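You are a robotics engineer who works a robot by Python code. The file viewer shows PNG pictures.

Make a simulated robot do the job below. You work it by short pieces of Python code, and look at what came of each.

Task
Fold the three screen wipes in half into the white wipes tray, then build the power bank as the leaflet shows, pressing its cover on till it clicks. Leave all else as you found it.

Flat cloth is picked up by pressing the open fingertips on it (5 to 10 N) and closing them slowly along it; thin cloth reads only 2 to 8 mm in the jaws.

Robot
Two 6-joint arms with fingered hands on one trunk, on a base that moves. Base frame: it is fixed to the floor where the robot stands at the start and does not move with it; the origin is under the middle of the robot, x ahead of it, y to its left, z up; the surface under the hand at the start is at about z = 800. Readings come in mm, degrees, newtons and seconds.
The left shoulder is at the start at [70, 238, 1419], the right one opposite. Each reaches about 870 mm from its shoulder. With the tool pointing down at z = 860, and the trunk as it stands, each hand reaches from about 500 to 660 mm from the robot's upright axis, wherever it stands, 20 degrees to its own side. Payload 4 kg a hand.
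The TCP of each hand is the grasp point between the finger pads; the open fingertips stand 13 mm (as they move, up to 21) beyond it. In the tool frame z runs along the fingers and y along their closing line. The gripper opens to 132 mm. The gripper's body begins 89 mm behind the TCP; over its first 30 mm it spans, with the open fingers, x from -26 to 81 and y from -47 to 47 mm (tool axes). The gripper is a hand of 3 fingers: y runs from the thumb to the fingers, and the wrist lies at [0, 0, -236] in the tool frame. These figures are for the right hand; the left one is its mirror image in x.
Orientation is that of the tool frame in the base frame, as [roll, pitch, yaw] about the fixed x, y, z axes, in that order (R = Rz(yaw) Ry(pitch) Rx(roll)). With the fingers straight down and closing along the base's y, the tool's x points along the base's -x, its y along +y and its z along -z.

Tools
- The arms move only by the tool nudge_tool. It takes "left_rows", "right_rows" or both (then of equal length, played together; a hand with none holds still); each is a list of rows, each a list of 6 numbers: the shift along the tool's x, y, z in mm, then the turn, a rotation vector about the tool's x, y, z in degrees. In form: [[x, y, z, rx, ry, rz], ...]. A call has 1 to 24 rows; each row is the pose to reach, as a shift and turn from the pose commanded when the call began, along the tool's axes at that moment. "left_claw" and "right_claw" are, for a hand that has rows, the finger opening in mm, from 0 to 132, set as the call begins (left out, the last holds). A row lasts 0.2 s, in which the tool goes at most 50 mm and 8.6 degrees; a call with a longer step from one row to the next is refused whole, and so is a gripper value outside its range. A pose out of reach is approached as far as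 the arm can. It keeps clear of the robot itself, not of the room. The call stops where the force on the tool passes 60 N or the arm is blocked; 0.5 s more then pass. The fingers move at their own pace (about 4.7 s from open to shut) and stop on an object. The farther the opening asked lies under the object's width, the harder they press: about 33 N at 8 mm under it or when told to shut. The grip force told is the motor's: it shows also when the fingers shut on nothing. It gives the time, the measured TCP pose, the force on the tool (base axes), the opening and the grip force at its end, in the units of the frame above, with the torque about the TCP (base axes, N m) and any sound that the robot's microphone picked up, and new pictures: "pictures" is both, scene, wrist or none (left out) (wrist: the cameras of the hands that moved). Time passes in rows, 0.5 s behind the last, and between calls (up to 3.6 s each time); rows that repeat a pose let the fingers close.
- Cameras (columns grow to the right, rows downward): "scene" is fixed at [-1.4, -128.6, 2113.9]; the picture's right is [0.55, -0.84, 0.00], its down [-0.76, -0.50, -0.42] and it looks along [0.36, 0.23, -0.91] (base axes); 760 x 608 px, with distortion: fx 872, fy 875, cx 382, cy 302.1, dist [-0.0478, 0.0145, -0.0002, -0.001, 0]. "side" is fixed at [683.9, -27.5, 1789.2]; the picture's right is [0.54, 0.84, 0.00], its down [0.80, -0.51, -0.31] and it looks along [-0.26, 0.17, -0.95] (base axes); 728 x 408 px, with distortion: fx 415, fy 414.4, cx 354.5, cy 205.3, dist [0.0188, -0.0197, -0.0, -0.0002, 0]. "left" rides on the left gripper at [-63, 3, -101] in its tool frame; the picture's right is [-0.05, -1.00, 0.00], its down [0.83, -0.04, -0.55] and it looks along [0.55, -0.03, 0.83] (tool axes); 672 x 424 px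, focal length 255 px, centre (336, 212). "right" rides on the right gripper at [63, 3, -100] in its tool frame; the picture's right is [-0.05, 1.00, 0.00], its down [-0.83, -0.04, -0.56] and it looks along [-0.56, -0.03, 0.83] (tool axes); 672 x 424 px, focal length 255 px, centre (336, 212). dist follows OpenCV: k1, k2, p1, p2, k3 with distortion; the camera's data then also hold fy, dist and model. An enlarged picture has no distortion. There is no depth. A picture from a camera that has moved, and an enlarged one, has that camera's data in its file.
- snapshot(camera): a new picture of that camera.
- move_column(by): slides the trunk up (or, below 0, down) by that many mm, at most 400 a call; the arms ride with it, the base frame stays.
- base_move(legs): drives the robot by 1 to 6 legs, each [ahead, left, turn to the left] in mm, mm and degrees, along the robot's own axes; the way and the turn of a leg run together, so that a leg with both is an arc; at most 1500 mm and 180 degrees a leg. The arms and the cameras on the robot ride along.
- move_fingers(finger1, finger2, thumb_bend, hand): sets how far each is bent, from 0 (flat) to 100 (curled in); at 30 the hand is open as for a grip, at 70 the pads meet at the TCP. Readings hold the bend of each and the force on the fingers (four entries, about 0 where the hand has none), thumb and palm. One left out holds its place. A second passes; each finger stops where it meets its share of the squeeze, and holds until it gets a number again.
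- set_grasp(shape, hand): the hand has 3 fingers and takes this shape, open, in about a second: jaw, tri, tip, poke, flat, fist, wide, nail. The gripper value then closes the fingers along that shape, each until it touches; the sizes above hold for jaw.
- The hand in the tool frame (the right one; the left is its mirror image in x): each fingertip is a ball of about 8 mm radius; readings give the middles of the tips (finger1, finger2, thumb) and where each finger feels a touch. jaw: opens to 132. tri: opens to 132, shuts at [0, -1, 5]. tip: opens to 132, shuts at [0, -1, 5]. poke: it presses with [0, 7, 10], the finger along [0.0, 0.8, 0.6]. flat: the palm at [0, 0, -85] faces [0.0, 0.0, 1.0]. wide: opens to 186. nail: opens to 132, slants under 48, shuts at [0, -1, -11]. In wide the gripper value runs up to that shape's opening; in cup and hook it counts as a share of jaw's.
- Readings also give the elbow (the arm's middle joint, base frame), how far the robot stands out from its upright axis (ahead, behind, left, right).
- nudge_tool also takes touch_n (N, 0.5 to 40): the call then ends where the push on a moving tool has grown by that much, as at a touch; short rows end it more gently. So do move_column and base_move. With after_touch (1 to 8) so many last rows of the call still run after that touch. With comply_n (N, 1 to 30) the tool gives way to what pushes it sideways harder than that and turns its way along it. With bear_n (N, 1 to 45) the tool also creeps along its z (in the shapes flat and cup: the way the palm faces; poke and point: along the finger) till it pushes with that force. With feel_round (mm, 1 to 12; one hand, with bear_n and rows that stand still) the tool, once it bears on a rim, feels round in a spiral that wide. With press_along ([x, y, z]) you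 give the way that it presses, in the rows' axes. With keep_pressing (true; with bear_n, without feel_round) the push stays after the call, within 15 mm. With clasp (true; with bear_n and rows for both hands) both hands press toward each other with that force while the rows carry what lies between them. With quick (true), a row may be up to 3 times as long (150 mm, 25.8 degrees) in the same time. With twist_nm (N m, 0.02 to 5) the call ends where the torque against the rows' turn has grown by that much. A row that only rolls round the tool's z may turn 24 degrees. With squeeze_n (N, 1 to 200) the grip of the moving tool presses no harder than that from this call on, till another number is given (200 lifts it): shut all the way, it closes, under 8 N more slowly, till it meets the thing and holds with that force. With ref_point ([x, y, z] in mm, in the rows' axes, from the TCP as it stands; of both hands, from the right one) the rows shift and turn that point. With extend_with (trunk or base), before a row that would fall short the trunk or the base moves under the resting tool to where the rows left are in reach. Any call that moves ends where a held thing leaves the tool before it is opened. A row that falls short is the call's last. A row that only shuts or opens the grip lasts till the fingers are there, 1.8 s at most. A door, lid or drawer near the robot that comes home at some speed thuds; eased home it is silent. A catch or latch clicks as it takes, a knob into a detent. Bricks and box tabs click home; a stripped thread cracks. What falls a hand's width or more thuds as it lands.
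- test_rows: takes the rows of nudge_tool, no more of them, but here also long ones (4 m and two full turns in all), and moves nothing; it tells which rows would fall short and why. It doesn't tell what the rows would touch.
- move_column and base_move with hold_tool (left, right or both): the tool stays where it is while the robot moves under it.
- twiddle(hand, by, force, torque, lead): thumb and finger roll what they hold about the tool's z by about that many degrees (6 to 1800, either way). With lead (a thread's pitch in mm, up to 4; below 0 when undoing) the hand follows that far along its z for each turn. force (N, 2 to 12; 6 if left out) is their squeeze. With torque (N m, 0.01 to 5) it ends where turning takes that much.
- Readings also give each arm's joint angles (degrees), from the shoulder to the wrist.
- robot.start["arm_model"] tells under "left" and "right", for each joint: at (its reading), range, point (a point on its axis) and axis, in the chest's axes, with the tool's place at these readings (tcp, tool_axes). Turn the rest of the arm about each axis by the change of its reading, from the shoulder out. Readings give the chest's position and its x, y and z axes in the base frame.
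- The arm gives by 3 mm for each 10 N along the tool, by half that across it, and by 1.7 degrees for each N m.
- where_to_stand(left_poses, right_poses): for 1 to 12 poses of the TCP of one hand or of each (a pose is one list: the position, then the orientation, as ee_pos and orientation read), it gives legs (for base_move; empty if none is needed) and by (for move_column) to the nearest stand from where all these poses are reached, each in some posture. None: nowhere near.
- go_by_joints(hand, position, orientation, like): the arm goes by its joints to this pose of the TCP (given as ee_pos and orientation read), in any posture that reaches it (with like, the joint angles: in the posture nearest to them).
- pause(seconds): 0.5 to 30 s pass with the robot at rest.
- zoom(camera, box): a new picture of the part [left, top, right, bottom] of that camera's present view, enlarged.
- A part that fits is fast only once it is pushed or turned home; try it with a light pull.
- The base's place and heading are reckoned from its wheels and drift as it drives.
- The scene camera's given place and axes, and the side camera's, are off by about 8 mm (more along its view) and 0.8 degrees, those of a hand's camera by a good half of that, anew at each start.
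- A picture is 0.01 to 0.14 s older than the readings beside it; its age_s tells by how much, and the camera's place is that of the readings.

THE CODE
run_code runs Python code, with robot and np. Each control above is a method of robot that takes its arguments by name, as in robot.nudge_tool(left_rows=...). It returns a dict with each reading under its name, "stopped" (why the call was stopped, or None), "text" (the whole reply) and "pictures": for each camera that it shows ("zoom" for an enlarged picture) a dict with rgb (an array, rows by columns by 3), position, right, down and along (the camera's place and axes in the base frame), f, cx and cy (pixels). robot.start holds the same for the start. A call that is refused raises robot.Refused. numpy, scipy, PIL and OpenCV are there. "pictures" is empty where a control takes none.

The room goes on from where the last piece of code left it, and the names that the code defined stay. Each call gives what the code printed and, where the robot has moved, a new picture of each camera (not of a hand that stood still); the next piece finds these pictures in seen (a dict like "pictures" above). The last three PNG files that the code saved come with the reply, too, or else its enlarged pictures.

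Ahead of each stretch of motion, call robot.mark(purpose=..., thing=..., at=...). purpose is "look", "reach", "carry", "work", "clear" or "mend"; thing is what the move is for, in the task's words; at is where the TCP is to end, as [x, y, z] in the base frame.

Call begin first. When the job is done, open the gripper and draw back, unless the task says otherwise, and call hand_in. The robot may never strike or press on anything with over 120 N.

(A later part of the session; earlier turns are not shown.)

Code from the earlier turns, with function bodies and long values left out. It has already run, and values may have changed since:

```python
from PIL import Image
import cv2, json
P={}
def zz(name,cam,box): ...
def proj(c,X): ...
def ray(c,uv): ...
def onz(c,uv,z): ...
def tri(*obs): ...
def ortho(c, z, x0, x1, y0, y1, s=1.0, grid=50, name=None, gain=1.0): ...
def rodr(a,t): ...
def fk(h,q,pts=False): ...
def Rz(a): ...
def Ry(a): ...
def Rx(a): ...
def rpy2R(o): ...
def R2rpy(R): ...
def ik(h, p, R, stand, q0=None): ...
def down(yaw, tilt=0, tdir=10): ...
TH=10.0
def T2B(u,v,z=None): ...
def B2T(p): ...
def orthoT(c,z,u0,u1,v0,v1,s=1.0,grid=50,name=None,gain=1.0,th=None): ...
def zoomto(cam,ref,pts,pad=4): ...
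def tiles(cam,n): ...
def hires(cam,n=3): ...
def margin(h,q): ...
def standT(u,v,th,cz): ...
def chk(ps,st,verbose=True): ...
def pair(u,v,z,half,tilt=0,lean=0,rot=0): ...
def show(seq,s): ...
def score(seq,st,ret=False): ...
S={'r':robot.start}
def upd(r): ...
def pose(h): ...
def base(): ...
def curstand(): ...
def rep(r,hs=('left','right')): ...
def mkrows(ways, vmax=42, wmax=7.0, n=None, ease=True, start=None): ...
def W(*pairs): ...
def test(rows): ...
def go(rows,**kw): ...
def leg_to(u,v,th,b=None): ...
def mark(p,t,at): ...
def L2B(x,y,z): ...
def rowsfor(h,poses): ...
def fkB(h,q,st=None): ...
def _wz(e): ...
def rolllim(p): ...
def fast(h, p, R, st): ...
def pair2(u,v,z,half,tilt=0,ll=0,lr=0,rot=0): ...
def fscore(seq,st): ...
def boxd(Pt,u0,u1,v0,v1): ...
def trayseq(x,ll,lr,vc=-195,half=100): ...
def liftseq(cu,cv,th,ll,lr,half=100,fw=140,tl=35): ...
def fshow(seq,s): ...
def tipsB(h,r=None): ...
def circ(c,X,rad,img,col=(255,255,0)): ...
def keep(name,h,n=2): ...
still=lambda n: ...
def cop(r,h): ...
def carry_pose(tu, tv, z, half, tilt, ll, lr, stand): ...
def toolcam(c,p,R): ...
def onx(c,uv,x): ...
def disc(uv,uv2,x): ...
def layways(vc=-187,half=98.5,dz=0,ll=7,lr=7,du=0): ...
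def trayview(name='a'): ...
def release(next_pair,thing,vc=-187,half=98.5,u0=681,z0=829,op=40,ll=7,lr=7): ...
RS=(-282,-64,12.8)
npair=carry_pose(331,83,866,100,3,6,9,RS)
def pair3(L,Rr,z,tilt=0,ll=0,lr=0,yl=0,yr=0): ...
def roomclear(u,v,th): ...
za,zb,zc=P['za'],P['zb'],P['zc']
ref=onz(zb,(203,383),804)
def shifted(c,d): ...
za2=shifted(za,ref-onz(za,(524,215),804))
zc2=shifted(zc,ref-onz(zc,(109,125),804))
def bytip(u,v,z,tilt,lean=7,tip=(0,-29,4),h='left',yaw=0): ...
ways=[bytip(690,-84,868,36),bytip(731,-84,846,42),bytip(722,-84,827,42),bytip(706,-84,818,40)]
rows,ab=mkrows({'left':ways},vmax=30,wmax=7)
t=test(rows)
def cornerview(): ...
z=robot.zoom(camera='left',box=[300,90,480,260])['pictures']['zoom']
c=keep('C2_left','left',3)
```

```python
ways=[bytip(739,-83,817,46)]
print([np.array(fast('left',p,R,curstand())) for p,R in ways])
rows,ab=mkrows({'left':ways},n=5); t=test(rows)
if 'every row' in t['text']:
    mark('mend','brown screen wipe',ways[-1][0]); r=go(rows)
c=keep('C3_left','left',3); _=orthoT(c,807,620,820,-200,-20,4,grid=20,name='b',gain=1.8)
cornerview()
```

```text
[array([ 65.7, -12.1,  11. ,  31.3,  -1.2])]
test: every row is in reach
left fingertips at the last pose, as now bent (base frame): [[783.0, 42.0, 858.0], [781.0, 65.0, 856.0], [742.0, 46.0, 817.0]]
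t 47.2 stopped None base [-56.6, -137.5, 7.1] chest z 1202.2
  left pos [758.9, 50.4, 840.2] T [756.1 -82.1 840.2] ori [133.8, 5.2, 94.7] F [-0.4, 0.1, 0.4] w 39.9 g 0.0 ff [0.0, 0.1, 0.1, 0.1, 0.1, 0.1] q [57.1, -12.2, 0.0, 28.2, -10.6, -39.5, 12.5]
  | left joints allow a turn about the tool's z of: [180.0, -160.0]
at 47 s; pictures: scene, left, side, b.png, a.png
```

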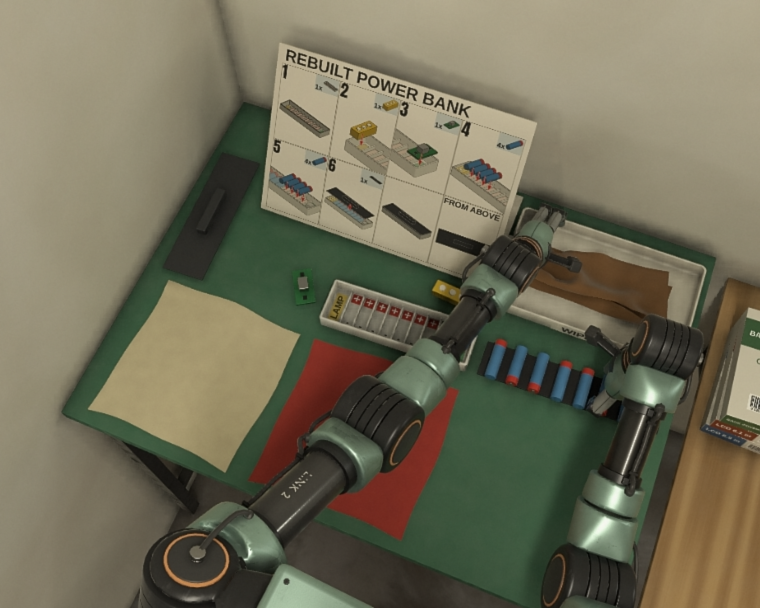

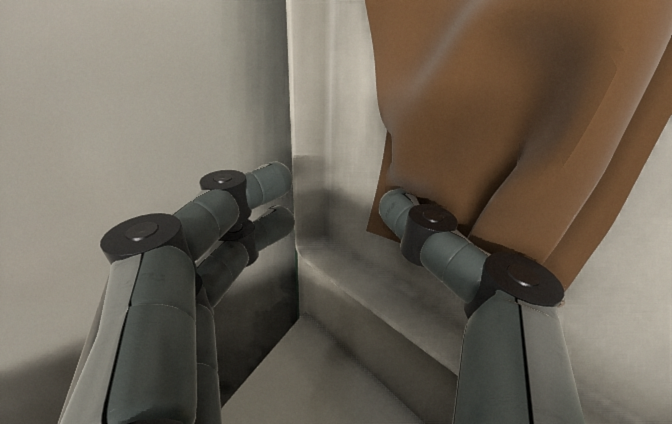

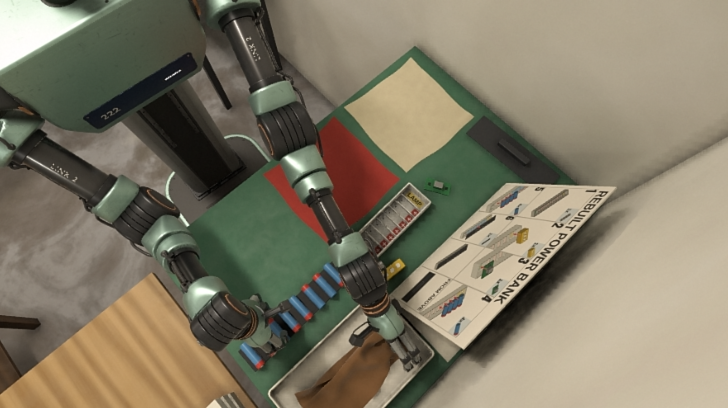

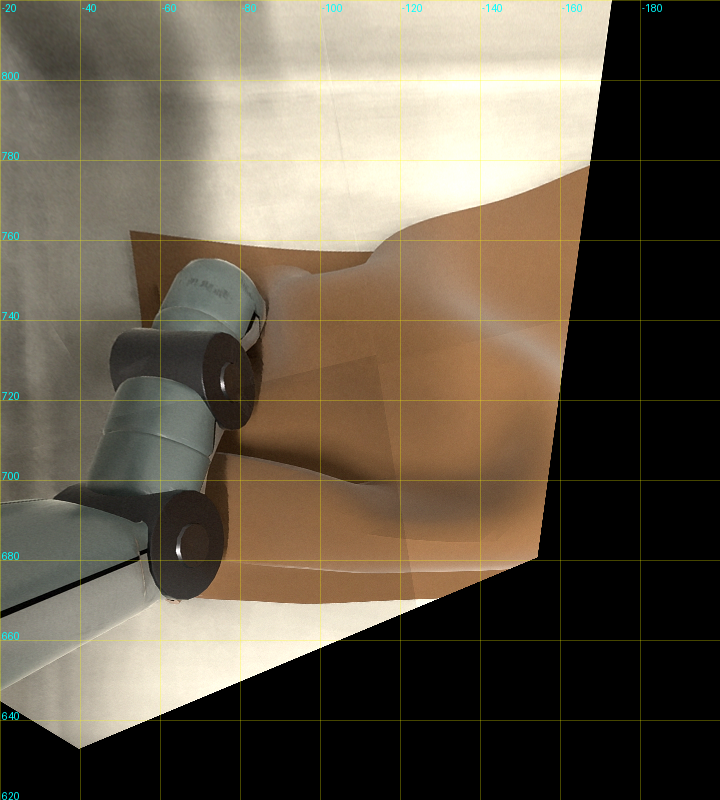

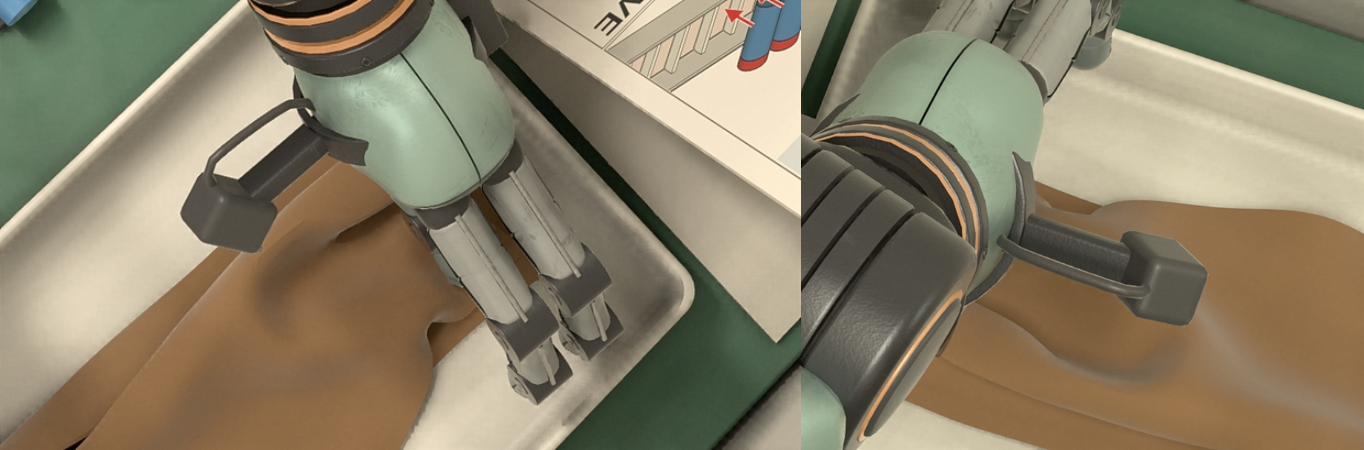

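```python
ways=[bytip(735,-83,842,46),bytip(684,-100,856,27)]
rows,ab=mkrows({'left':ways},vmax=25); t=test(rows)
if 'every row' in t['text']:
    mark('clear','brown screen wipe',ways[-1][0]); r=go(rows)
c=keep('C4_left','left',3); a=orthoT(c,807,620,820,-200,-20,3,grid=20,gain=1.8)
c=keep('C4_right','right',3); b=orthoT(c,807,620,820,-360,-160,3,grid=20,gain=1.4)
Image.fromarray(np.hstack([a,b])).save('b.png')
trayview()
```

```text
test: every row is in reach
left fingertips at the last pose, as now bent (base frame): [[743.0, 17.0, 883.0], [741.0, 40.0, 880.0], [692.0, 20.0, 856.0]]
t 48.6 stopped None base [-56.6, -137.5, 7.1] chest z 1202.2
  left pos [715.1, 24.3, 874.0] T [ 708.5 -100.2  874. ] ori [152.7, 6.1, 97.0] F [-0.4, 0.1, 0.3] w 39.9 g 0.0 ff [0.0, 0.0, 0.0, 0.0, 0.0, 0.1] q [63.5, -14.2, 0.0, 30.3, -6.7, -66.4, 13.7]
  | left joints allow a turn about the tool's z of: [180.0, -150.0]
at 49 s; pictures: scene, left, side, b.png, a.png
```

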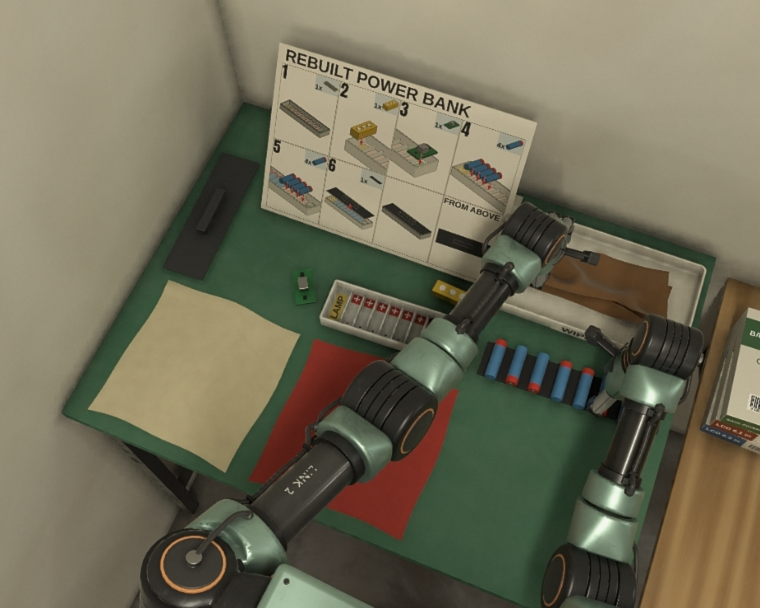

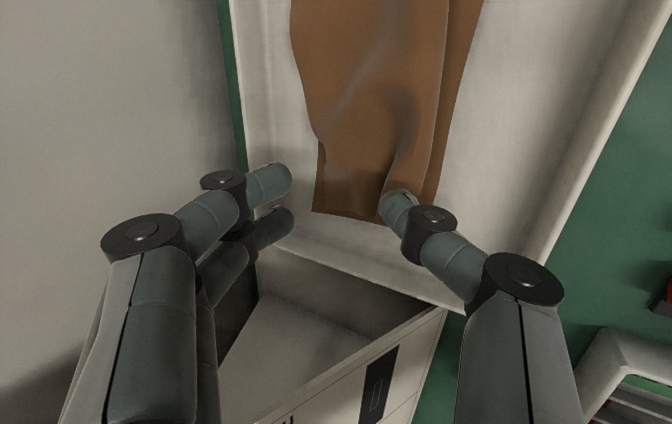

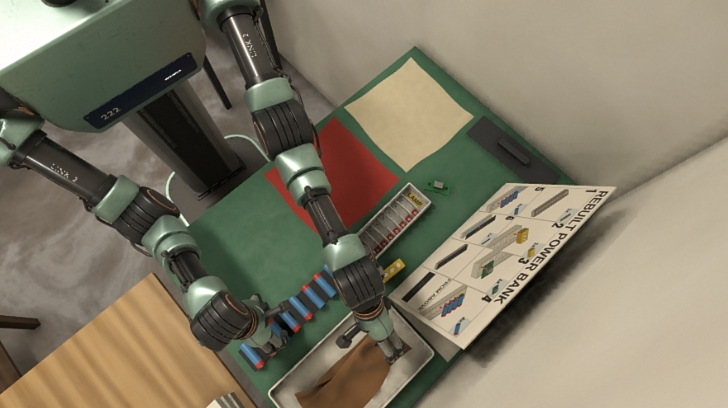

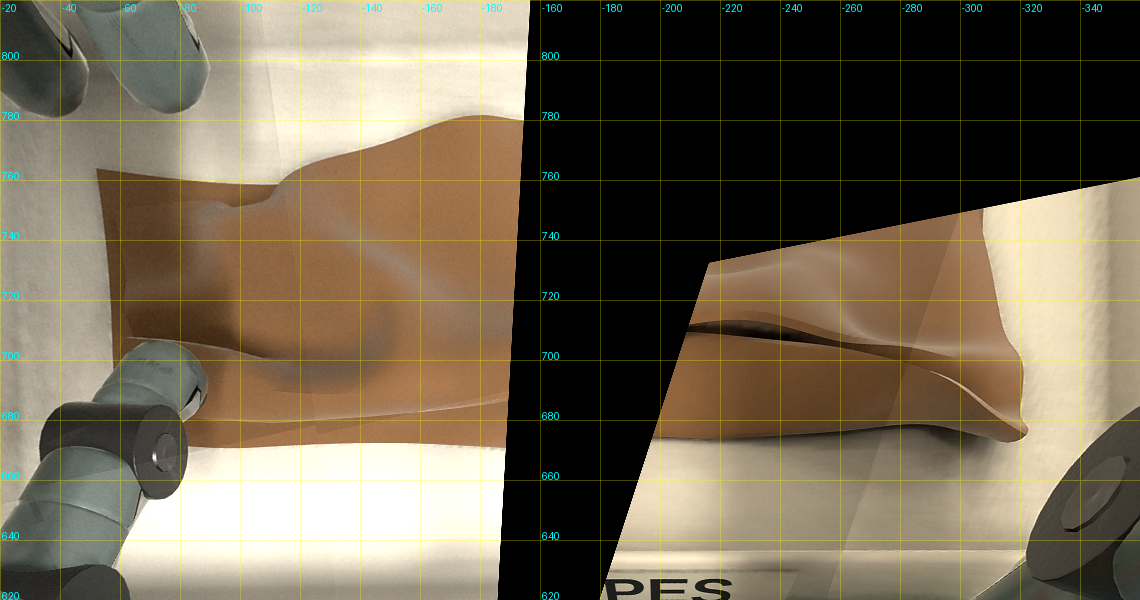

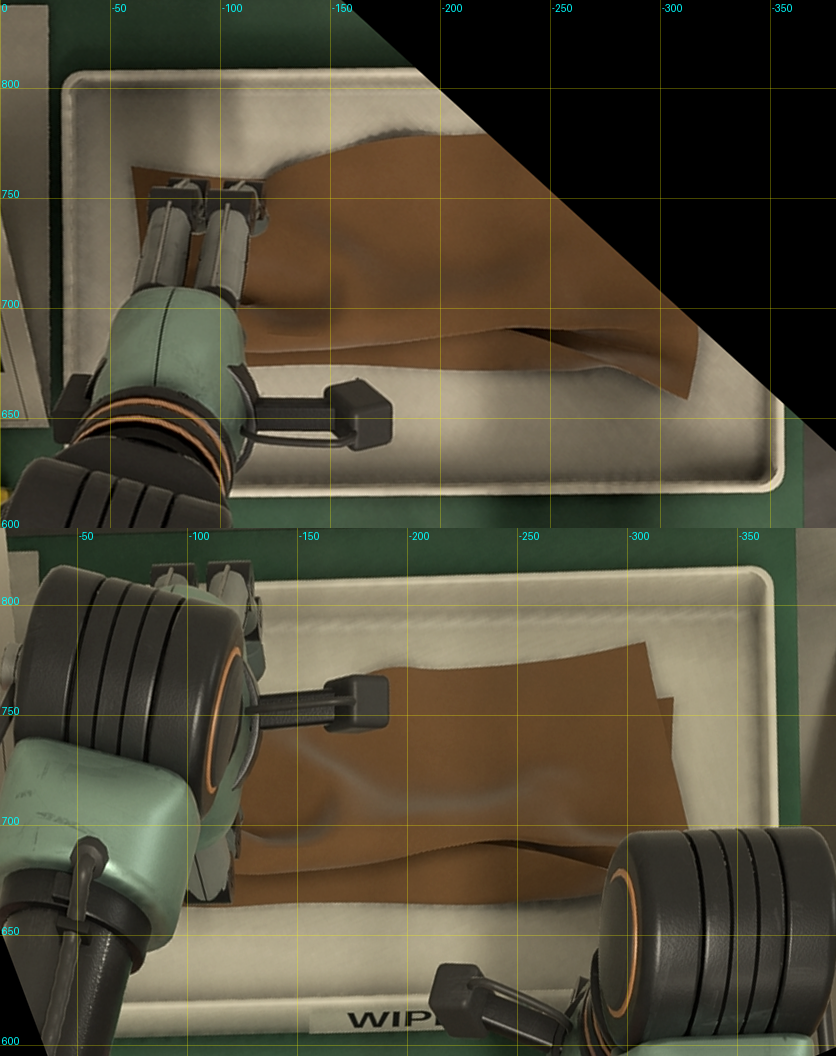

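```python
bt=lambda u,v,z,t: bytip(u,v,z,t,lean=8,h='right')
wr=[bt(640,-236,868,22),bt(688,-232,842,29),bt(686,-232,818,29)]
wl=[bytip(640,-85,862,20),bytip(590,-65,862,10),npair['left']]
r1,ab=mkrows({'left':wl,'right':wr},vmax=30)
r2,ab2=mkrows({'right':[bt(653,-232,816.5,23)]},n=5,start={'right':ab['right'][-1]})
rows={'left':rowsfor('left',ab['left']+[ab['left'][-1]]*5),'right':rowsfor('right',ab['right']+ab2['right'])}
print(len(rows['left'])); t=test(rows)
if 'every row' in t['text']:
    mark('mend','brown screen wipe',ab2['right'][-1][0]); r=go(rows)
    c=keep('C5_right','right',3); b=orthoT(c,807,600,820,-360,-140,3,grid=20,gain=1.4,name='b')
    trayview()
```

```text
16
test: right hand would fall short: row 9, 10, 11 (row 9: the arm is stretched; short by 8.0 mm and 0.0 degrees; another posture of the arm reaches the last pose; with extend_with the robot looks for a place from which the rows are in reach)
left fingertips at the last pose, as now bent (base frame): [[605.0, 32.0, 863.0], [607.0, 56.0, 861.0], [549.0, 50.0, 860.0]]
right fingertips at the last pose, as now bent (base frame): [[732.0, -95.0, 839.0], [738.0, -118.0, 836.0], [683.0, -115.0, 816.0]]
at 49 s; pictures: scene, side
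```

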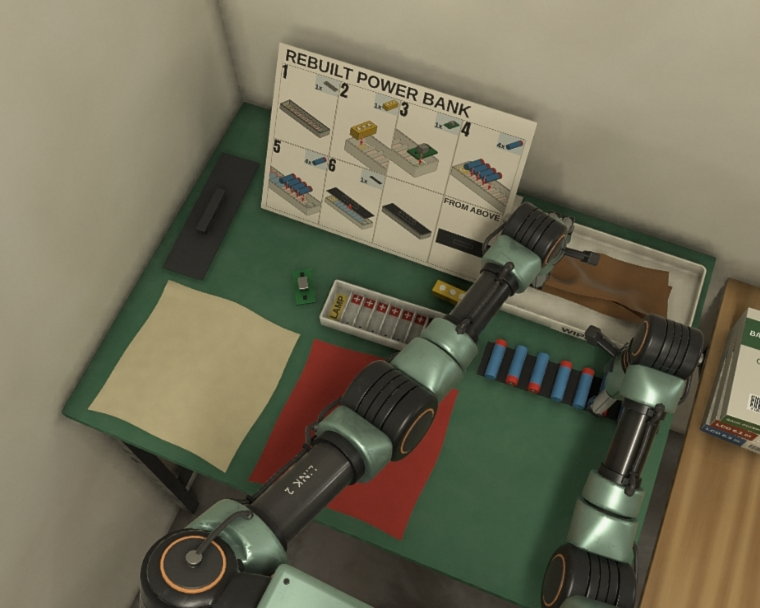

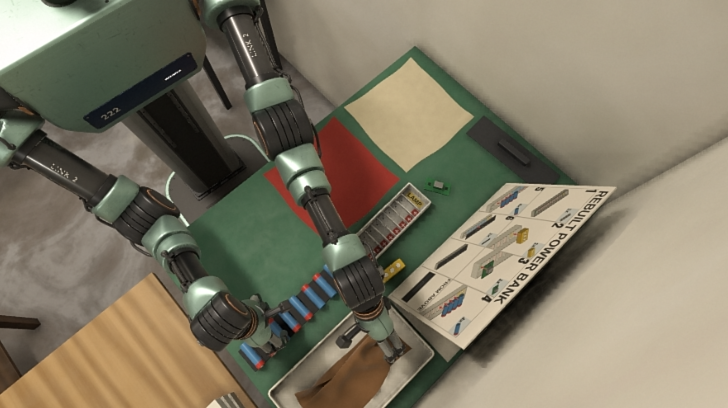

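```python
wr=[bt(640,-236,868,25),bt(688,-232,842,34),bt(686,-232,818,34)]
r1,ab=mkrows({'left':wl,'right':wr},vmax=30)
r2,ab2=mkrows({'right':[bt(653,-232,816.5,24)]},n=5,start={'right':ab['right'][-1]})
rows={'left':rowsfor('left',ab['left']+[ab['left'][-1]]*5),'right':rowsfor('right',ab['right']+ab2['right'])}
print(len(rows['left'])); t=test(rows)
if 'every row' in t['text']:
    mark('mend','brown screen wipe',ab2['right'][-1][0]); r=go(rows)
    c=keep('C5_right','right',3); b=orthoT(c,807,600,820,-360,-140,3,grid=20,gain=1.4,name='b')
    trayview()
```

```text
16
test: every row is in reach
left fingertips at the last pose, as now bent (base frame): [[605.0, 32.0, 863.0], [607.0, 56.0, 861.0], [549.0, 50.0, 860.0]]
right fingertips at the last pose, as now bent (base frame): [[732.0, -95.0, 840.0], [738.0, -118.0, 837.0], [683.0, -115.0, 816.0]]
t 52.8 stopped None base [-56.6, -137.5, 7.1] chest z 1202.2
  left pos [578.2, 47.1, 865.7] T [577.6 -54.  865.7] ori [177.1, 6.0, 84.2] F [-0.1, -0.1, 0.3] w 39.9 g 0.0 ff [0.0, 0.1, 0.0, 0.1, 0.0, 0.0] q [51.4, -11.7, 0.0, 56.9, -1.2, -106.2, -4.0]
  right pos [709.3, -111.3, 832.1] T [ 679.2 -232.8  832.1] ori [155.6, -7.3, 103.2] F [-0.3, 0.9, 2.1] w 38.9 g 0.2 ff [0.0, 0.0, 0.1, 0.1, 0.0, 0.0] q [58.3, -12.7, 0.0, 33.7, -1.5, -67.5, 5.1]
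  | left joints allow a turn about the tool's z of: [160.0, -170.0]
  | right joints allow a turn about the tool's z of: [160.0, -170.0]
at 53 s; pictures: scene, right, left, side, b.png, a.png
```

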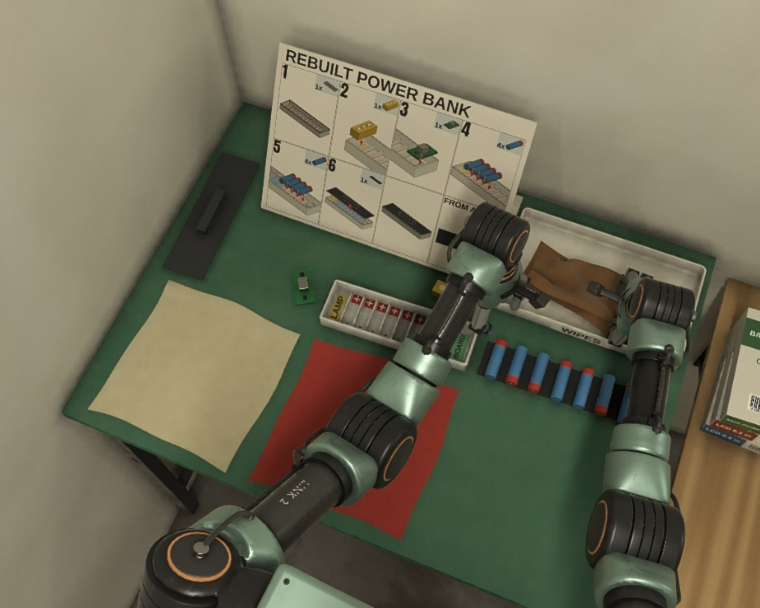

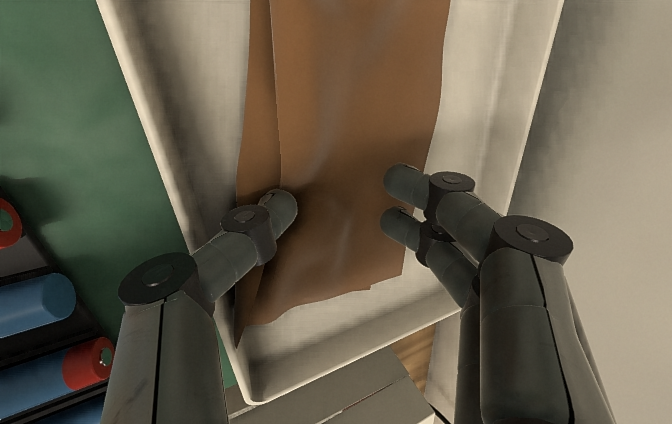

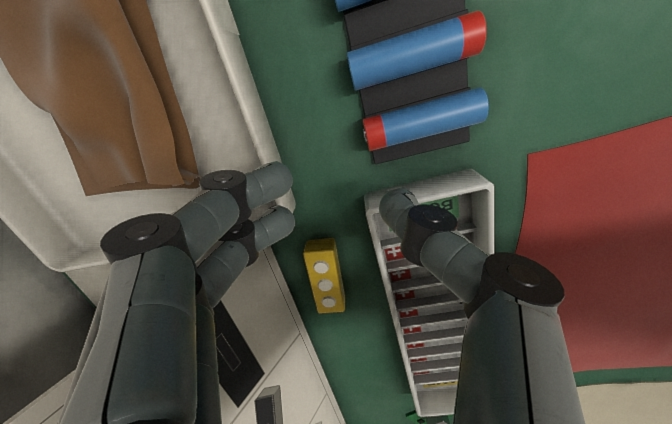

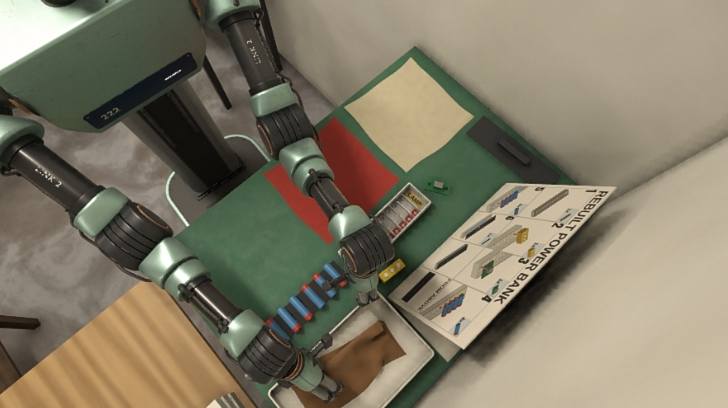

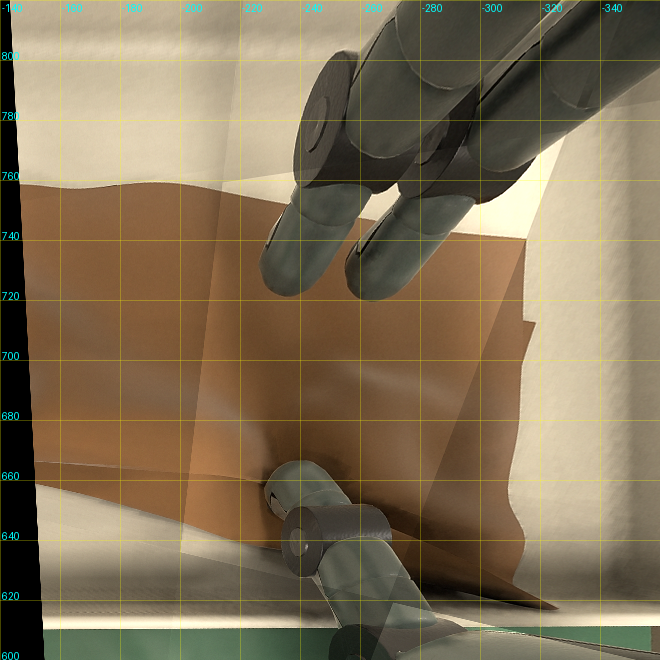

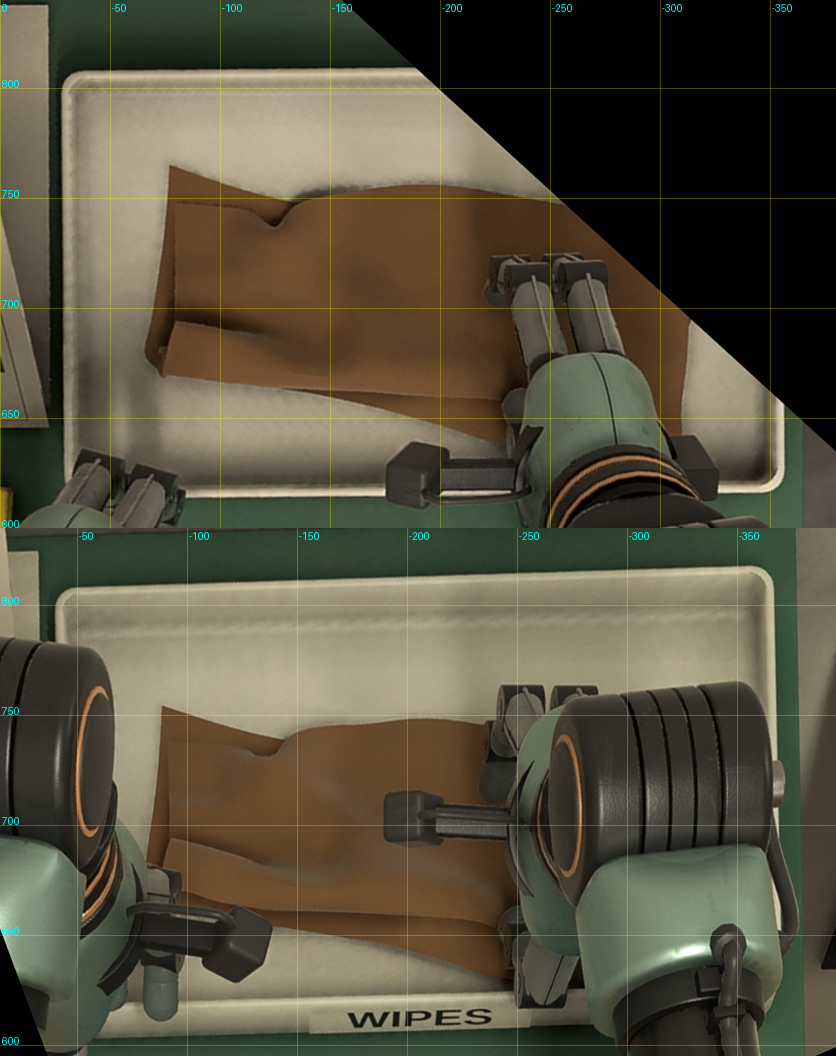

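```python
wr=[bt(657,-236,842,26),bt(702,-282,842,37),bt(700,-284,818,37)]
r1,ab=mkrows({'right':wr},vmax=26)
r2,ab2=mkrows({'right':[bt(678,-284,817.5,33)]},n=4,start={'right':ab['right'][-1]})
rows={'right':rowsfor('right',ab['right']+ab2['right'])}
print(len(rows['right'])); t=test(rows)
if 'every row' in t['text']:
    mark('mend','brown screen wipe',ab2['right'][-1][0]); r=go(rows)
    c=keep('C6_right','right',3); b=orthoT(c,807,600,820,-360,-140,3,grid=20,gain=1.4,name='b')
    trayview()
```

```text
10
test: every row is in reach
right fingertips at the last pose, as now bent (base frame): [[760.0, -142.0, 848.0], [766.0, -165.0, 845.0], [715.0, -162.0, 817.0]]
t 55.2 stopped None base [-56.6, -137.5, 7.1] chest z 1202.2
  right pos [737.7, -158.7, 835.7] T [ 698.9 -284.4  835.7] ori [147.0, -6.4, 104.4] F [-0.9, 1.1, 0.0] w 38.9 g 0.1 ff [0.0, 0.1, 0.0, 0.0, 0.0, 0.0] q [52.1, -8.2, 0.0, 43.7, 1.8, -63.1, -0.7]
  | right joints allow a turn about the tool's z of: [170.0, -170.0]
at 55 s; pictures: scene, right, side, b.png, a.png
```

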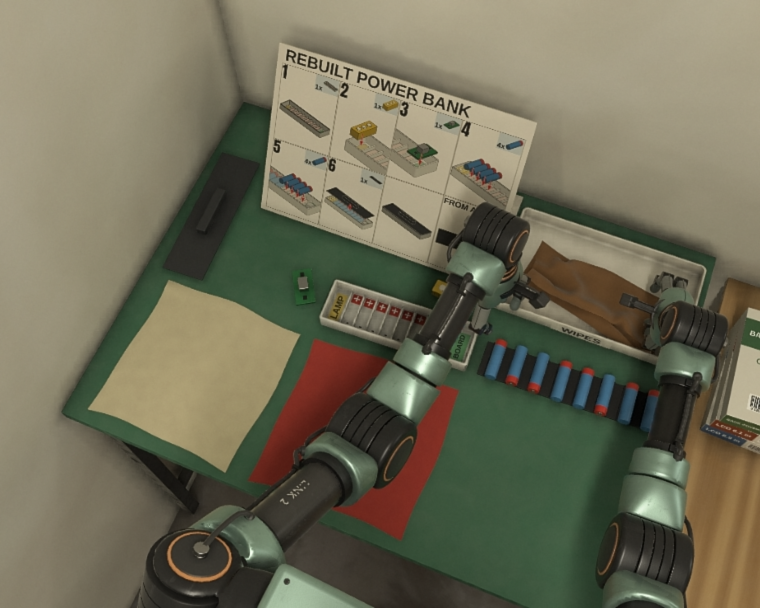

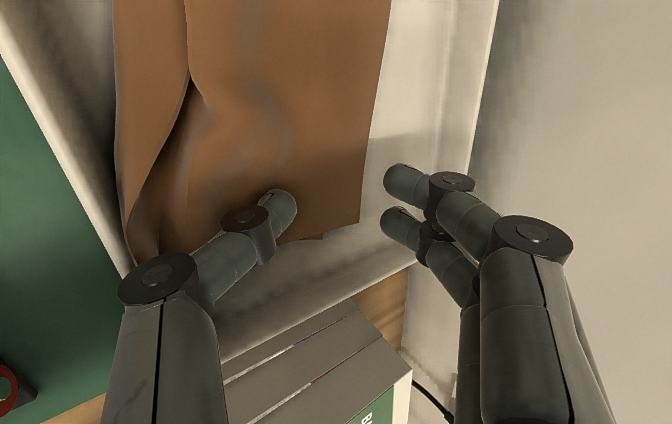

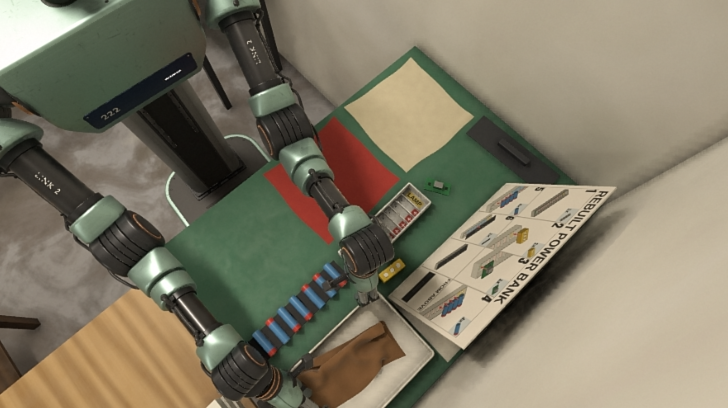

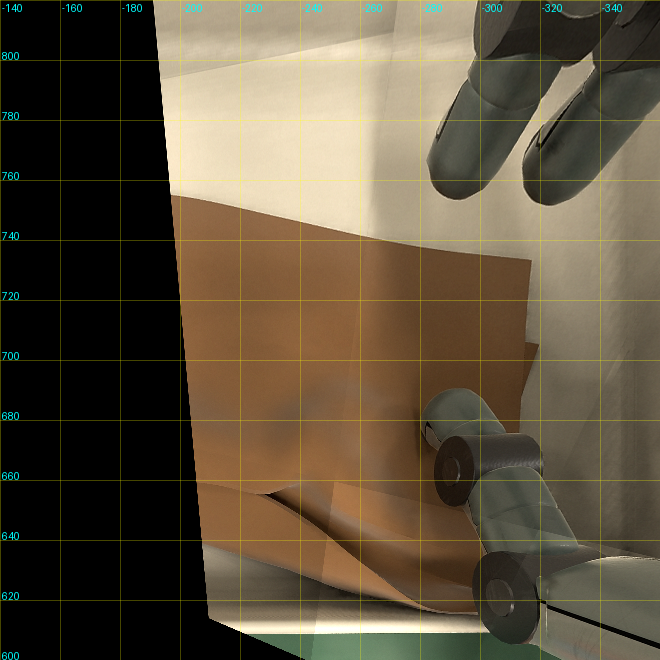

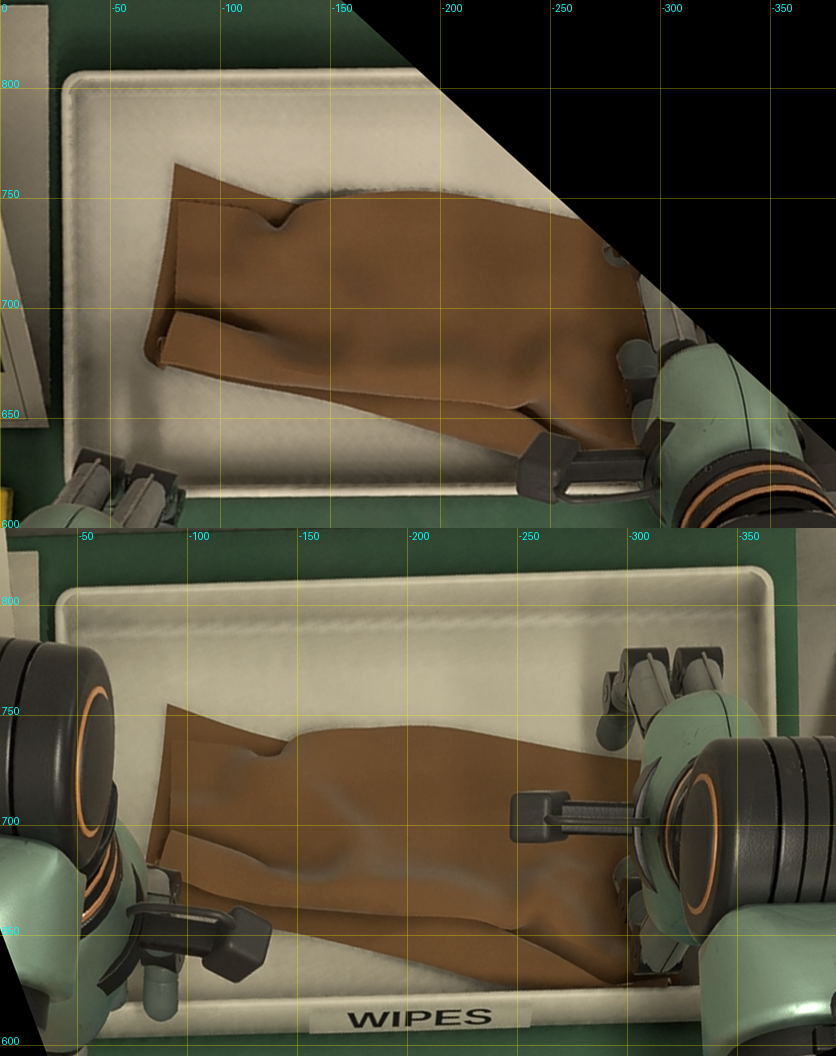

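```python
wr=[bt(680,-284,814.5,33),bt(718,-281,814.5,43)]
r1,ab=mkrows({'right':wr[:1]},n=1); r2,ab2=mkrows({'right':wr[1:]},n=6,start={'right':ab['right'][-1]})
rows={'right':rowsfor('right',ab['right']+ab2['right'])}
t=test(rows)
if 'every row' in t['text']:
    mark('mend','brown screen wipe',ab2['right'][-1][0]); r=go(rows)
    c=keep('C7_right','right',3); b=orthoT(c,807,600,820,-360,-140,3,grid=20,gain=1.4,name='b')
    trayview()
```

```text
test: every row is in reach
right fingertips at the last pose, as now bent (base frame): [[794.0, -134.0, 854.0], [801.0, -157.0, 852.0], [756.0, -152.0, 815.0]]
t 57.0 stopped None base [-56.6, -137.5, 7.1] chest z 1202.2
  right pos [774.7, -149.5, 837.5] T [ 737.  -281.8  837.5] ori [136.8, -6.0, 105.5] F [-1.4, 0.9, 2.1] w 39.9 g 0.2 ff [0.1, 0.1, 0.0, 0.1, 0.1, 0.0] q [54.7, -7.9, 0.0, 34.6, 3.3, -46.5, -2.7]
  | right joints allow a turn about the tool's z of: [170.0, -170.0]
at 57 s; pictures: scene, right, side, b.png, a.png
```

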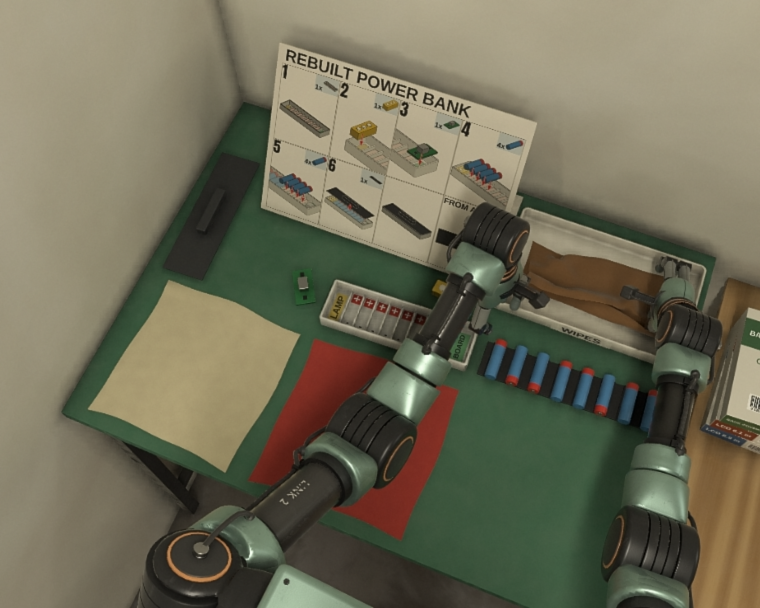

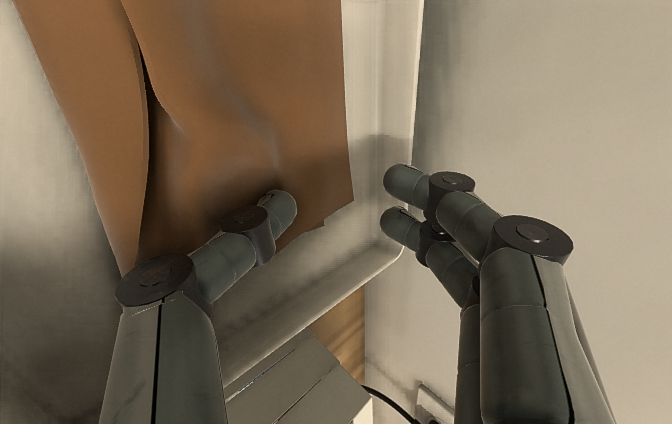

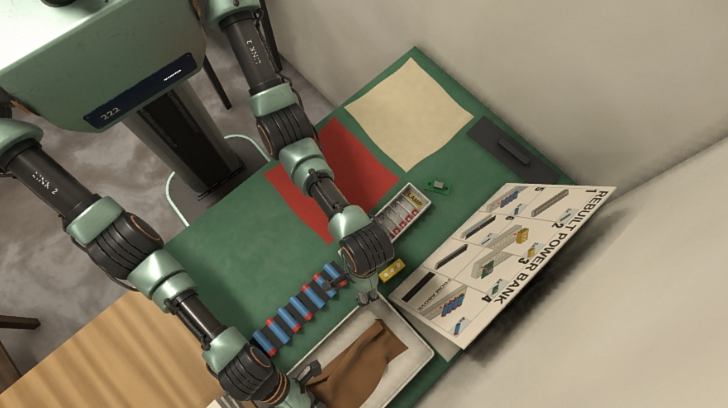

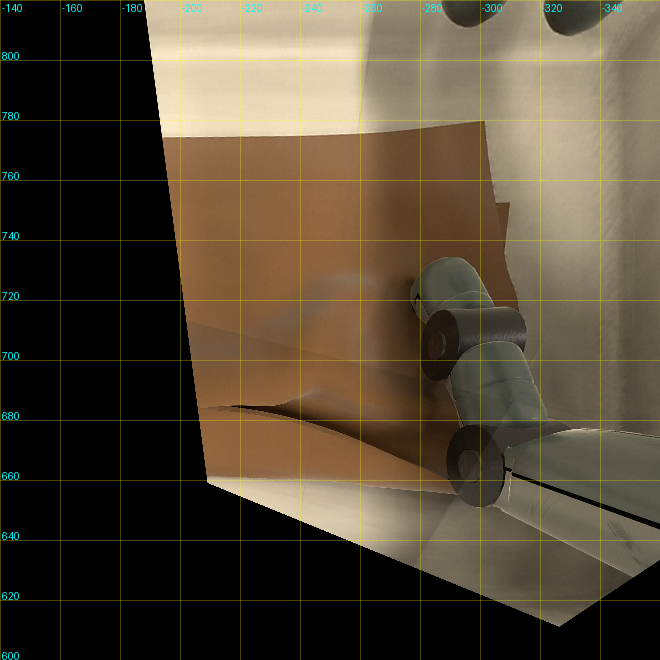

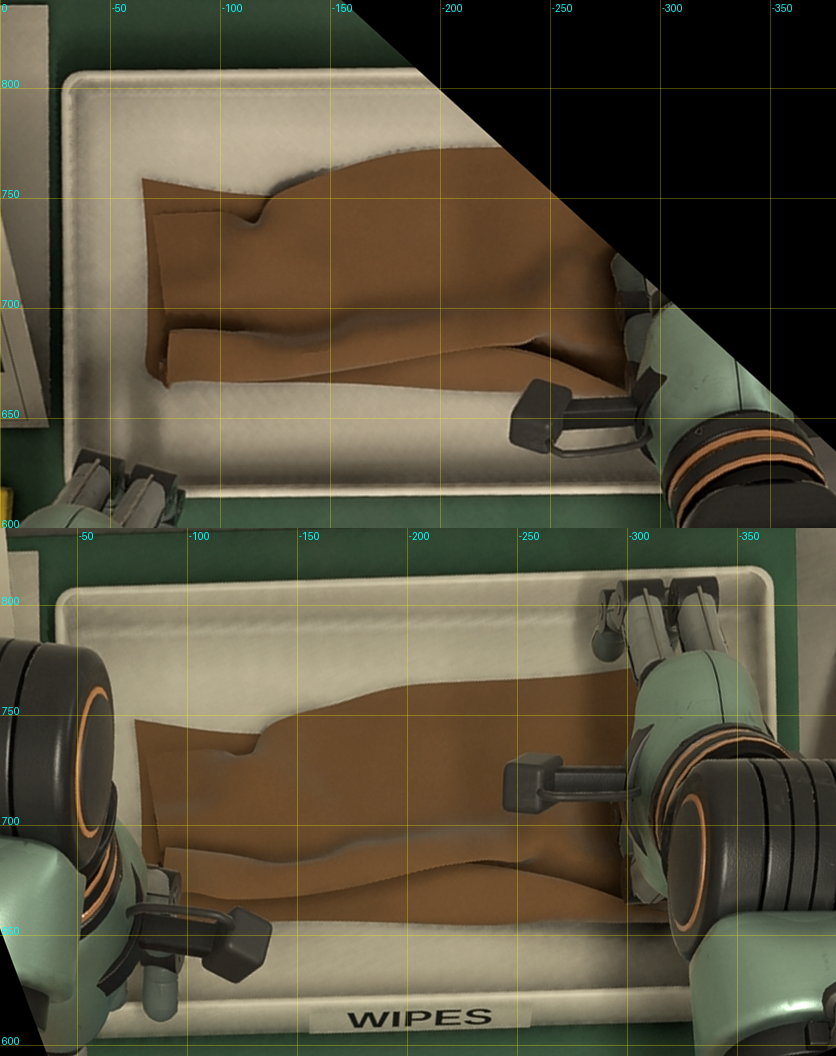

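```python
wr=[bt(715,-281,848,43),bt(640,-270,862,28),npair['right']]
rows,ab=mkrows({'right':wr},vmax=40); t=test(rows)
if 'every row' in t['text']:
    mark('clear','brown screen wipe',npair['right'][0]); r=go(rows)
    mark('reach','red screen wipe',T2B(331,83,866))
    r=upd(robot.base_move(legs=[leg_to(*RS)])); rep(r)
    print('stand T',B2T(base()[:2]),base()[2]-TH)
    ims=[]
    for h in ['left','right']:
        c=keep('R1_'+h,h,2); ims.append(orthoT(c,802,170,600,-100,260,1.6))
    Image.fromarray(np.hstack(ims)).save('b.png'); trayview()
```

```text
test: every row is in reach
right fingertips at the last pose, as now bent (base frame): [[587.0, -142.0, 864.0], [584.0, -166.0, 860.0], [529.0, -148.0, 860.0]]
t 59.2 stopped None base [-56.6, -137.5, 7.1] chest z 1202.2
  right pos [556.8, -151.0, 865.7] T [ 522.1 -245.4  865.7] ori [177.1, -9.2, 84.8] F [-0.5, 0.4, 0.1] w 38.6 g 0.0 ff [0.0, 0.0, 0.0, 0.1, 0.0, 0.0] q [39.1, -16.0, 0.0, 77.7, -5.3, -111.5, 19.9]
  | right joints allow a turn about the tool's z of: [150.0, -190.0]
t 61.5 stopped None base [-265.1, -110.7, 22.5] chest z 1202.2
  left pos [293.0, 234.0, 865.2] T [329.2 179.6 865.2] ori [177.1, 6.0, 99.6] F [0.1, 0.1, 0.4] w 39.9 g 0.1 ff [0.0, 0.1, 0.0, 0.1, 0.0, 0.0] q [51.4, -11.7, 0.0, 56.8, -1.1, -106.1, -4.1]
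  right pos [325.2, 36.7, 865.6] T [326.6 -20.3 865.6] ori [177.1, -9.2, 100.3] F [-0.9, 0.1, -0.2] w 38.6 g 0.1 ff [0.0, 0.0, 0.0, 0.0, 0.0, 0.0] q [39.1, -15.9, 0.0, 77.7, -5.2, -111.5, 19.8]
stand T [-280.3  -63.     0. ] 12.5
at 61 s; pictures: scene, right, left, side, b.png, a.png
```

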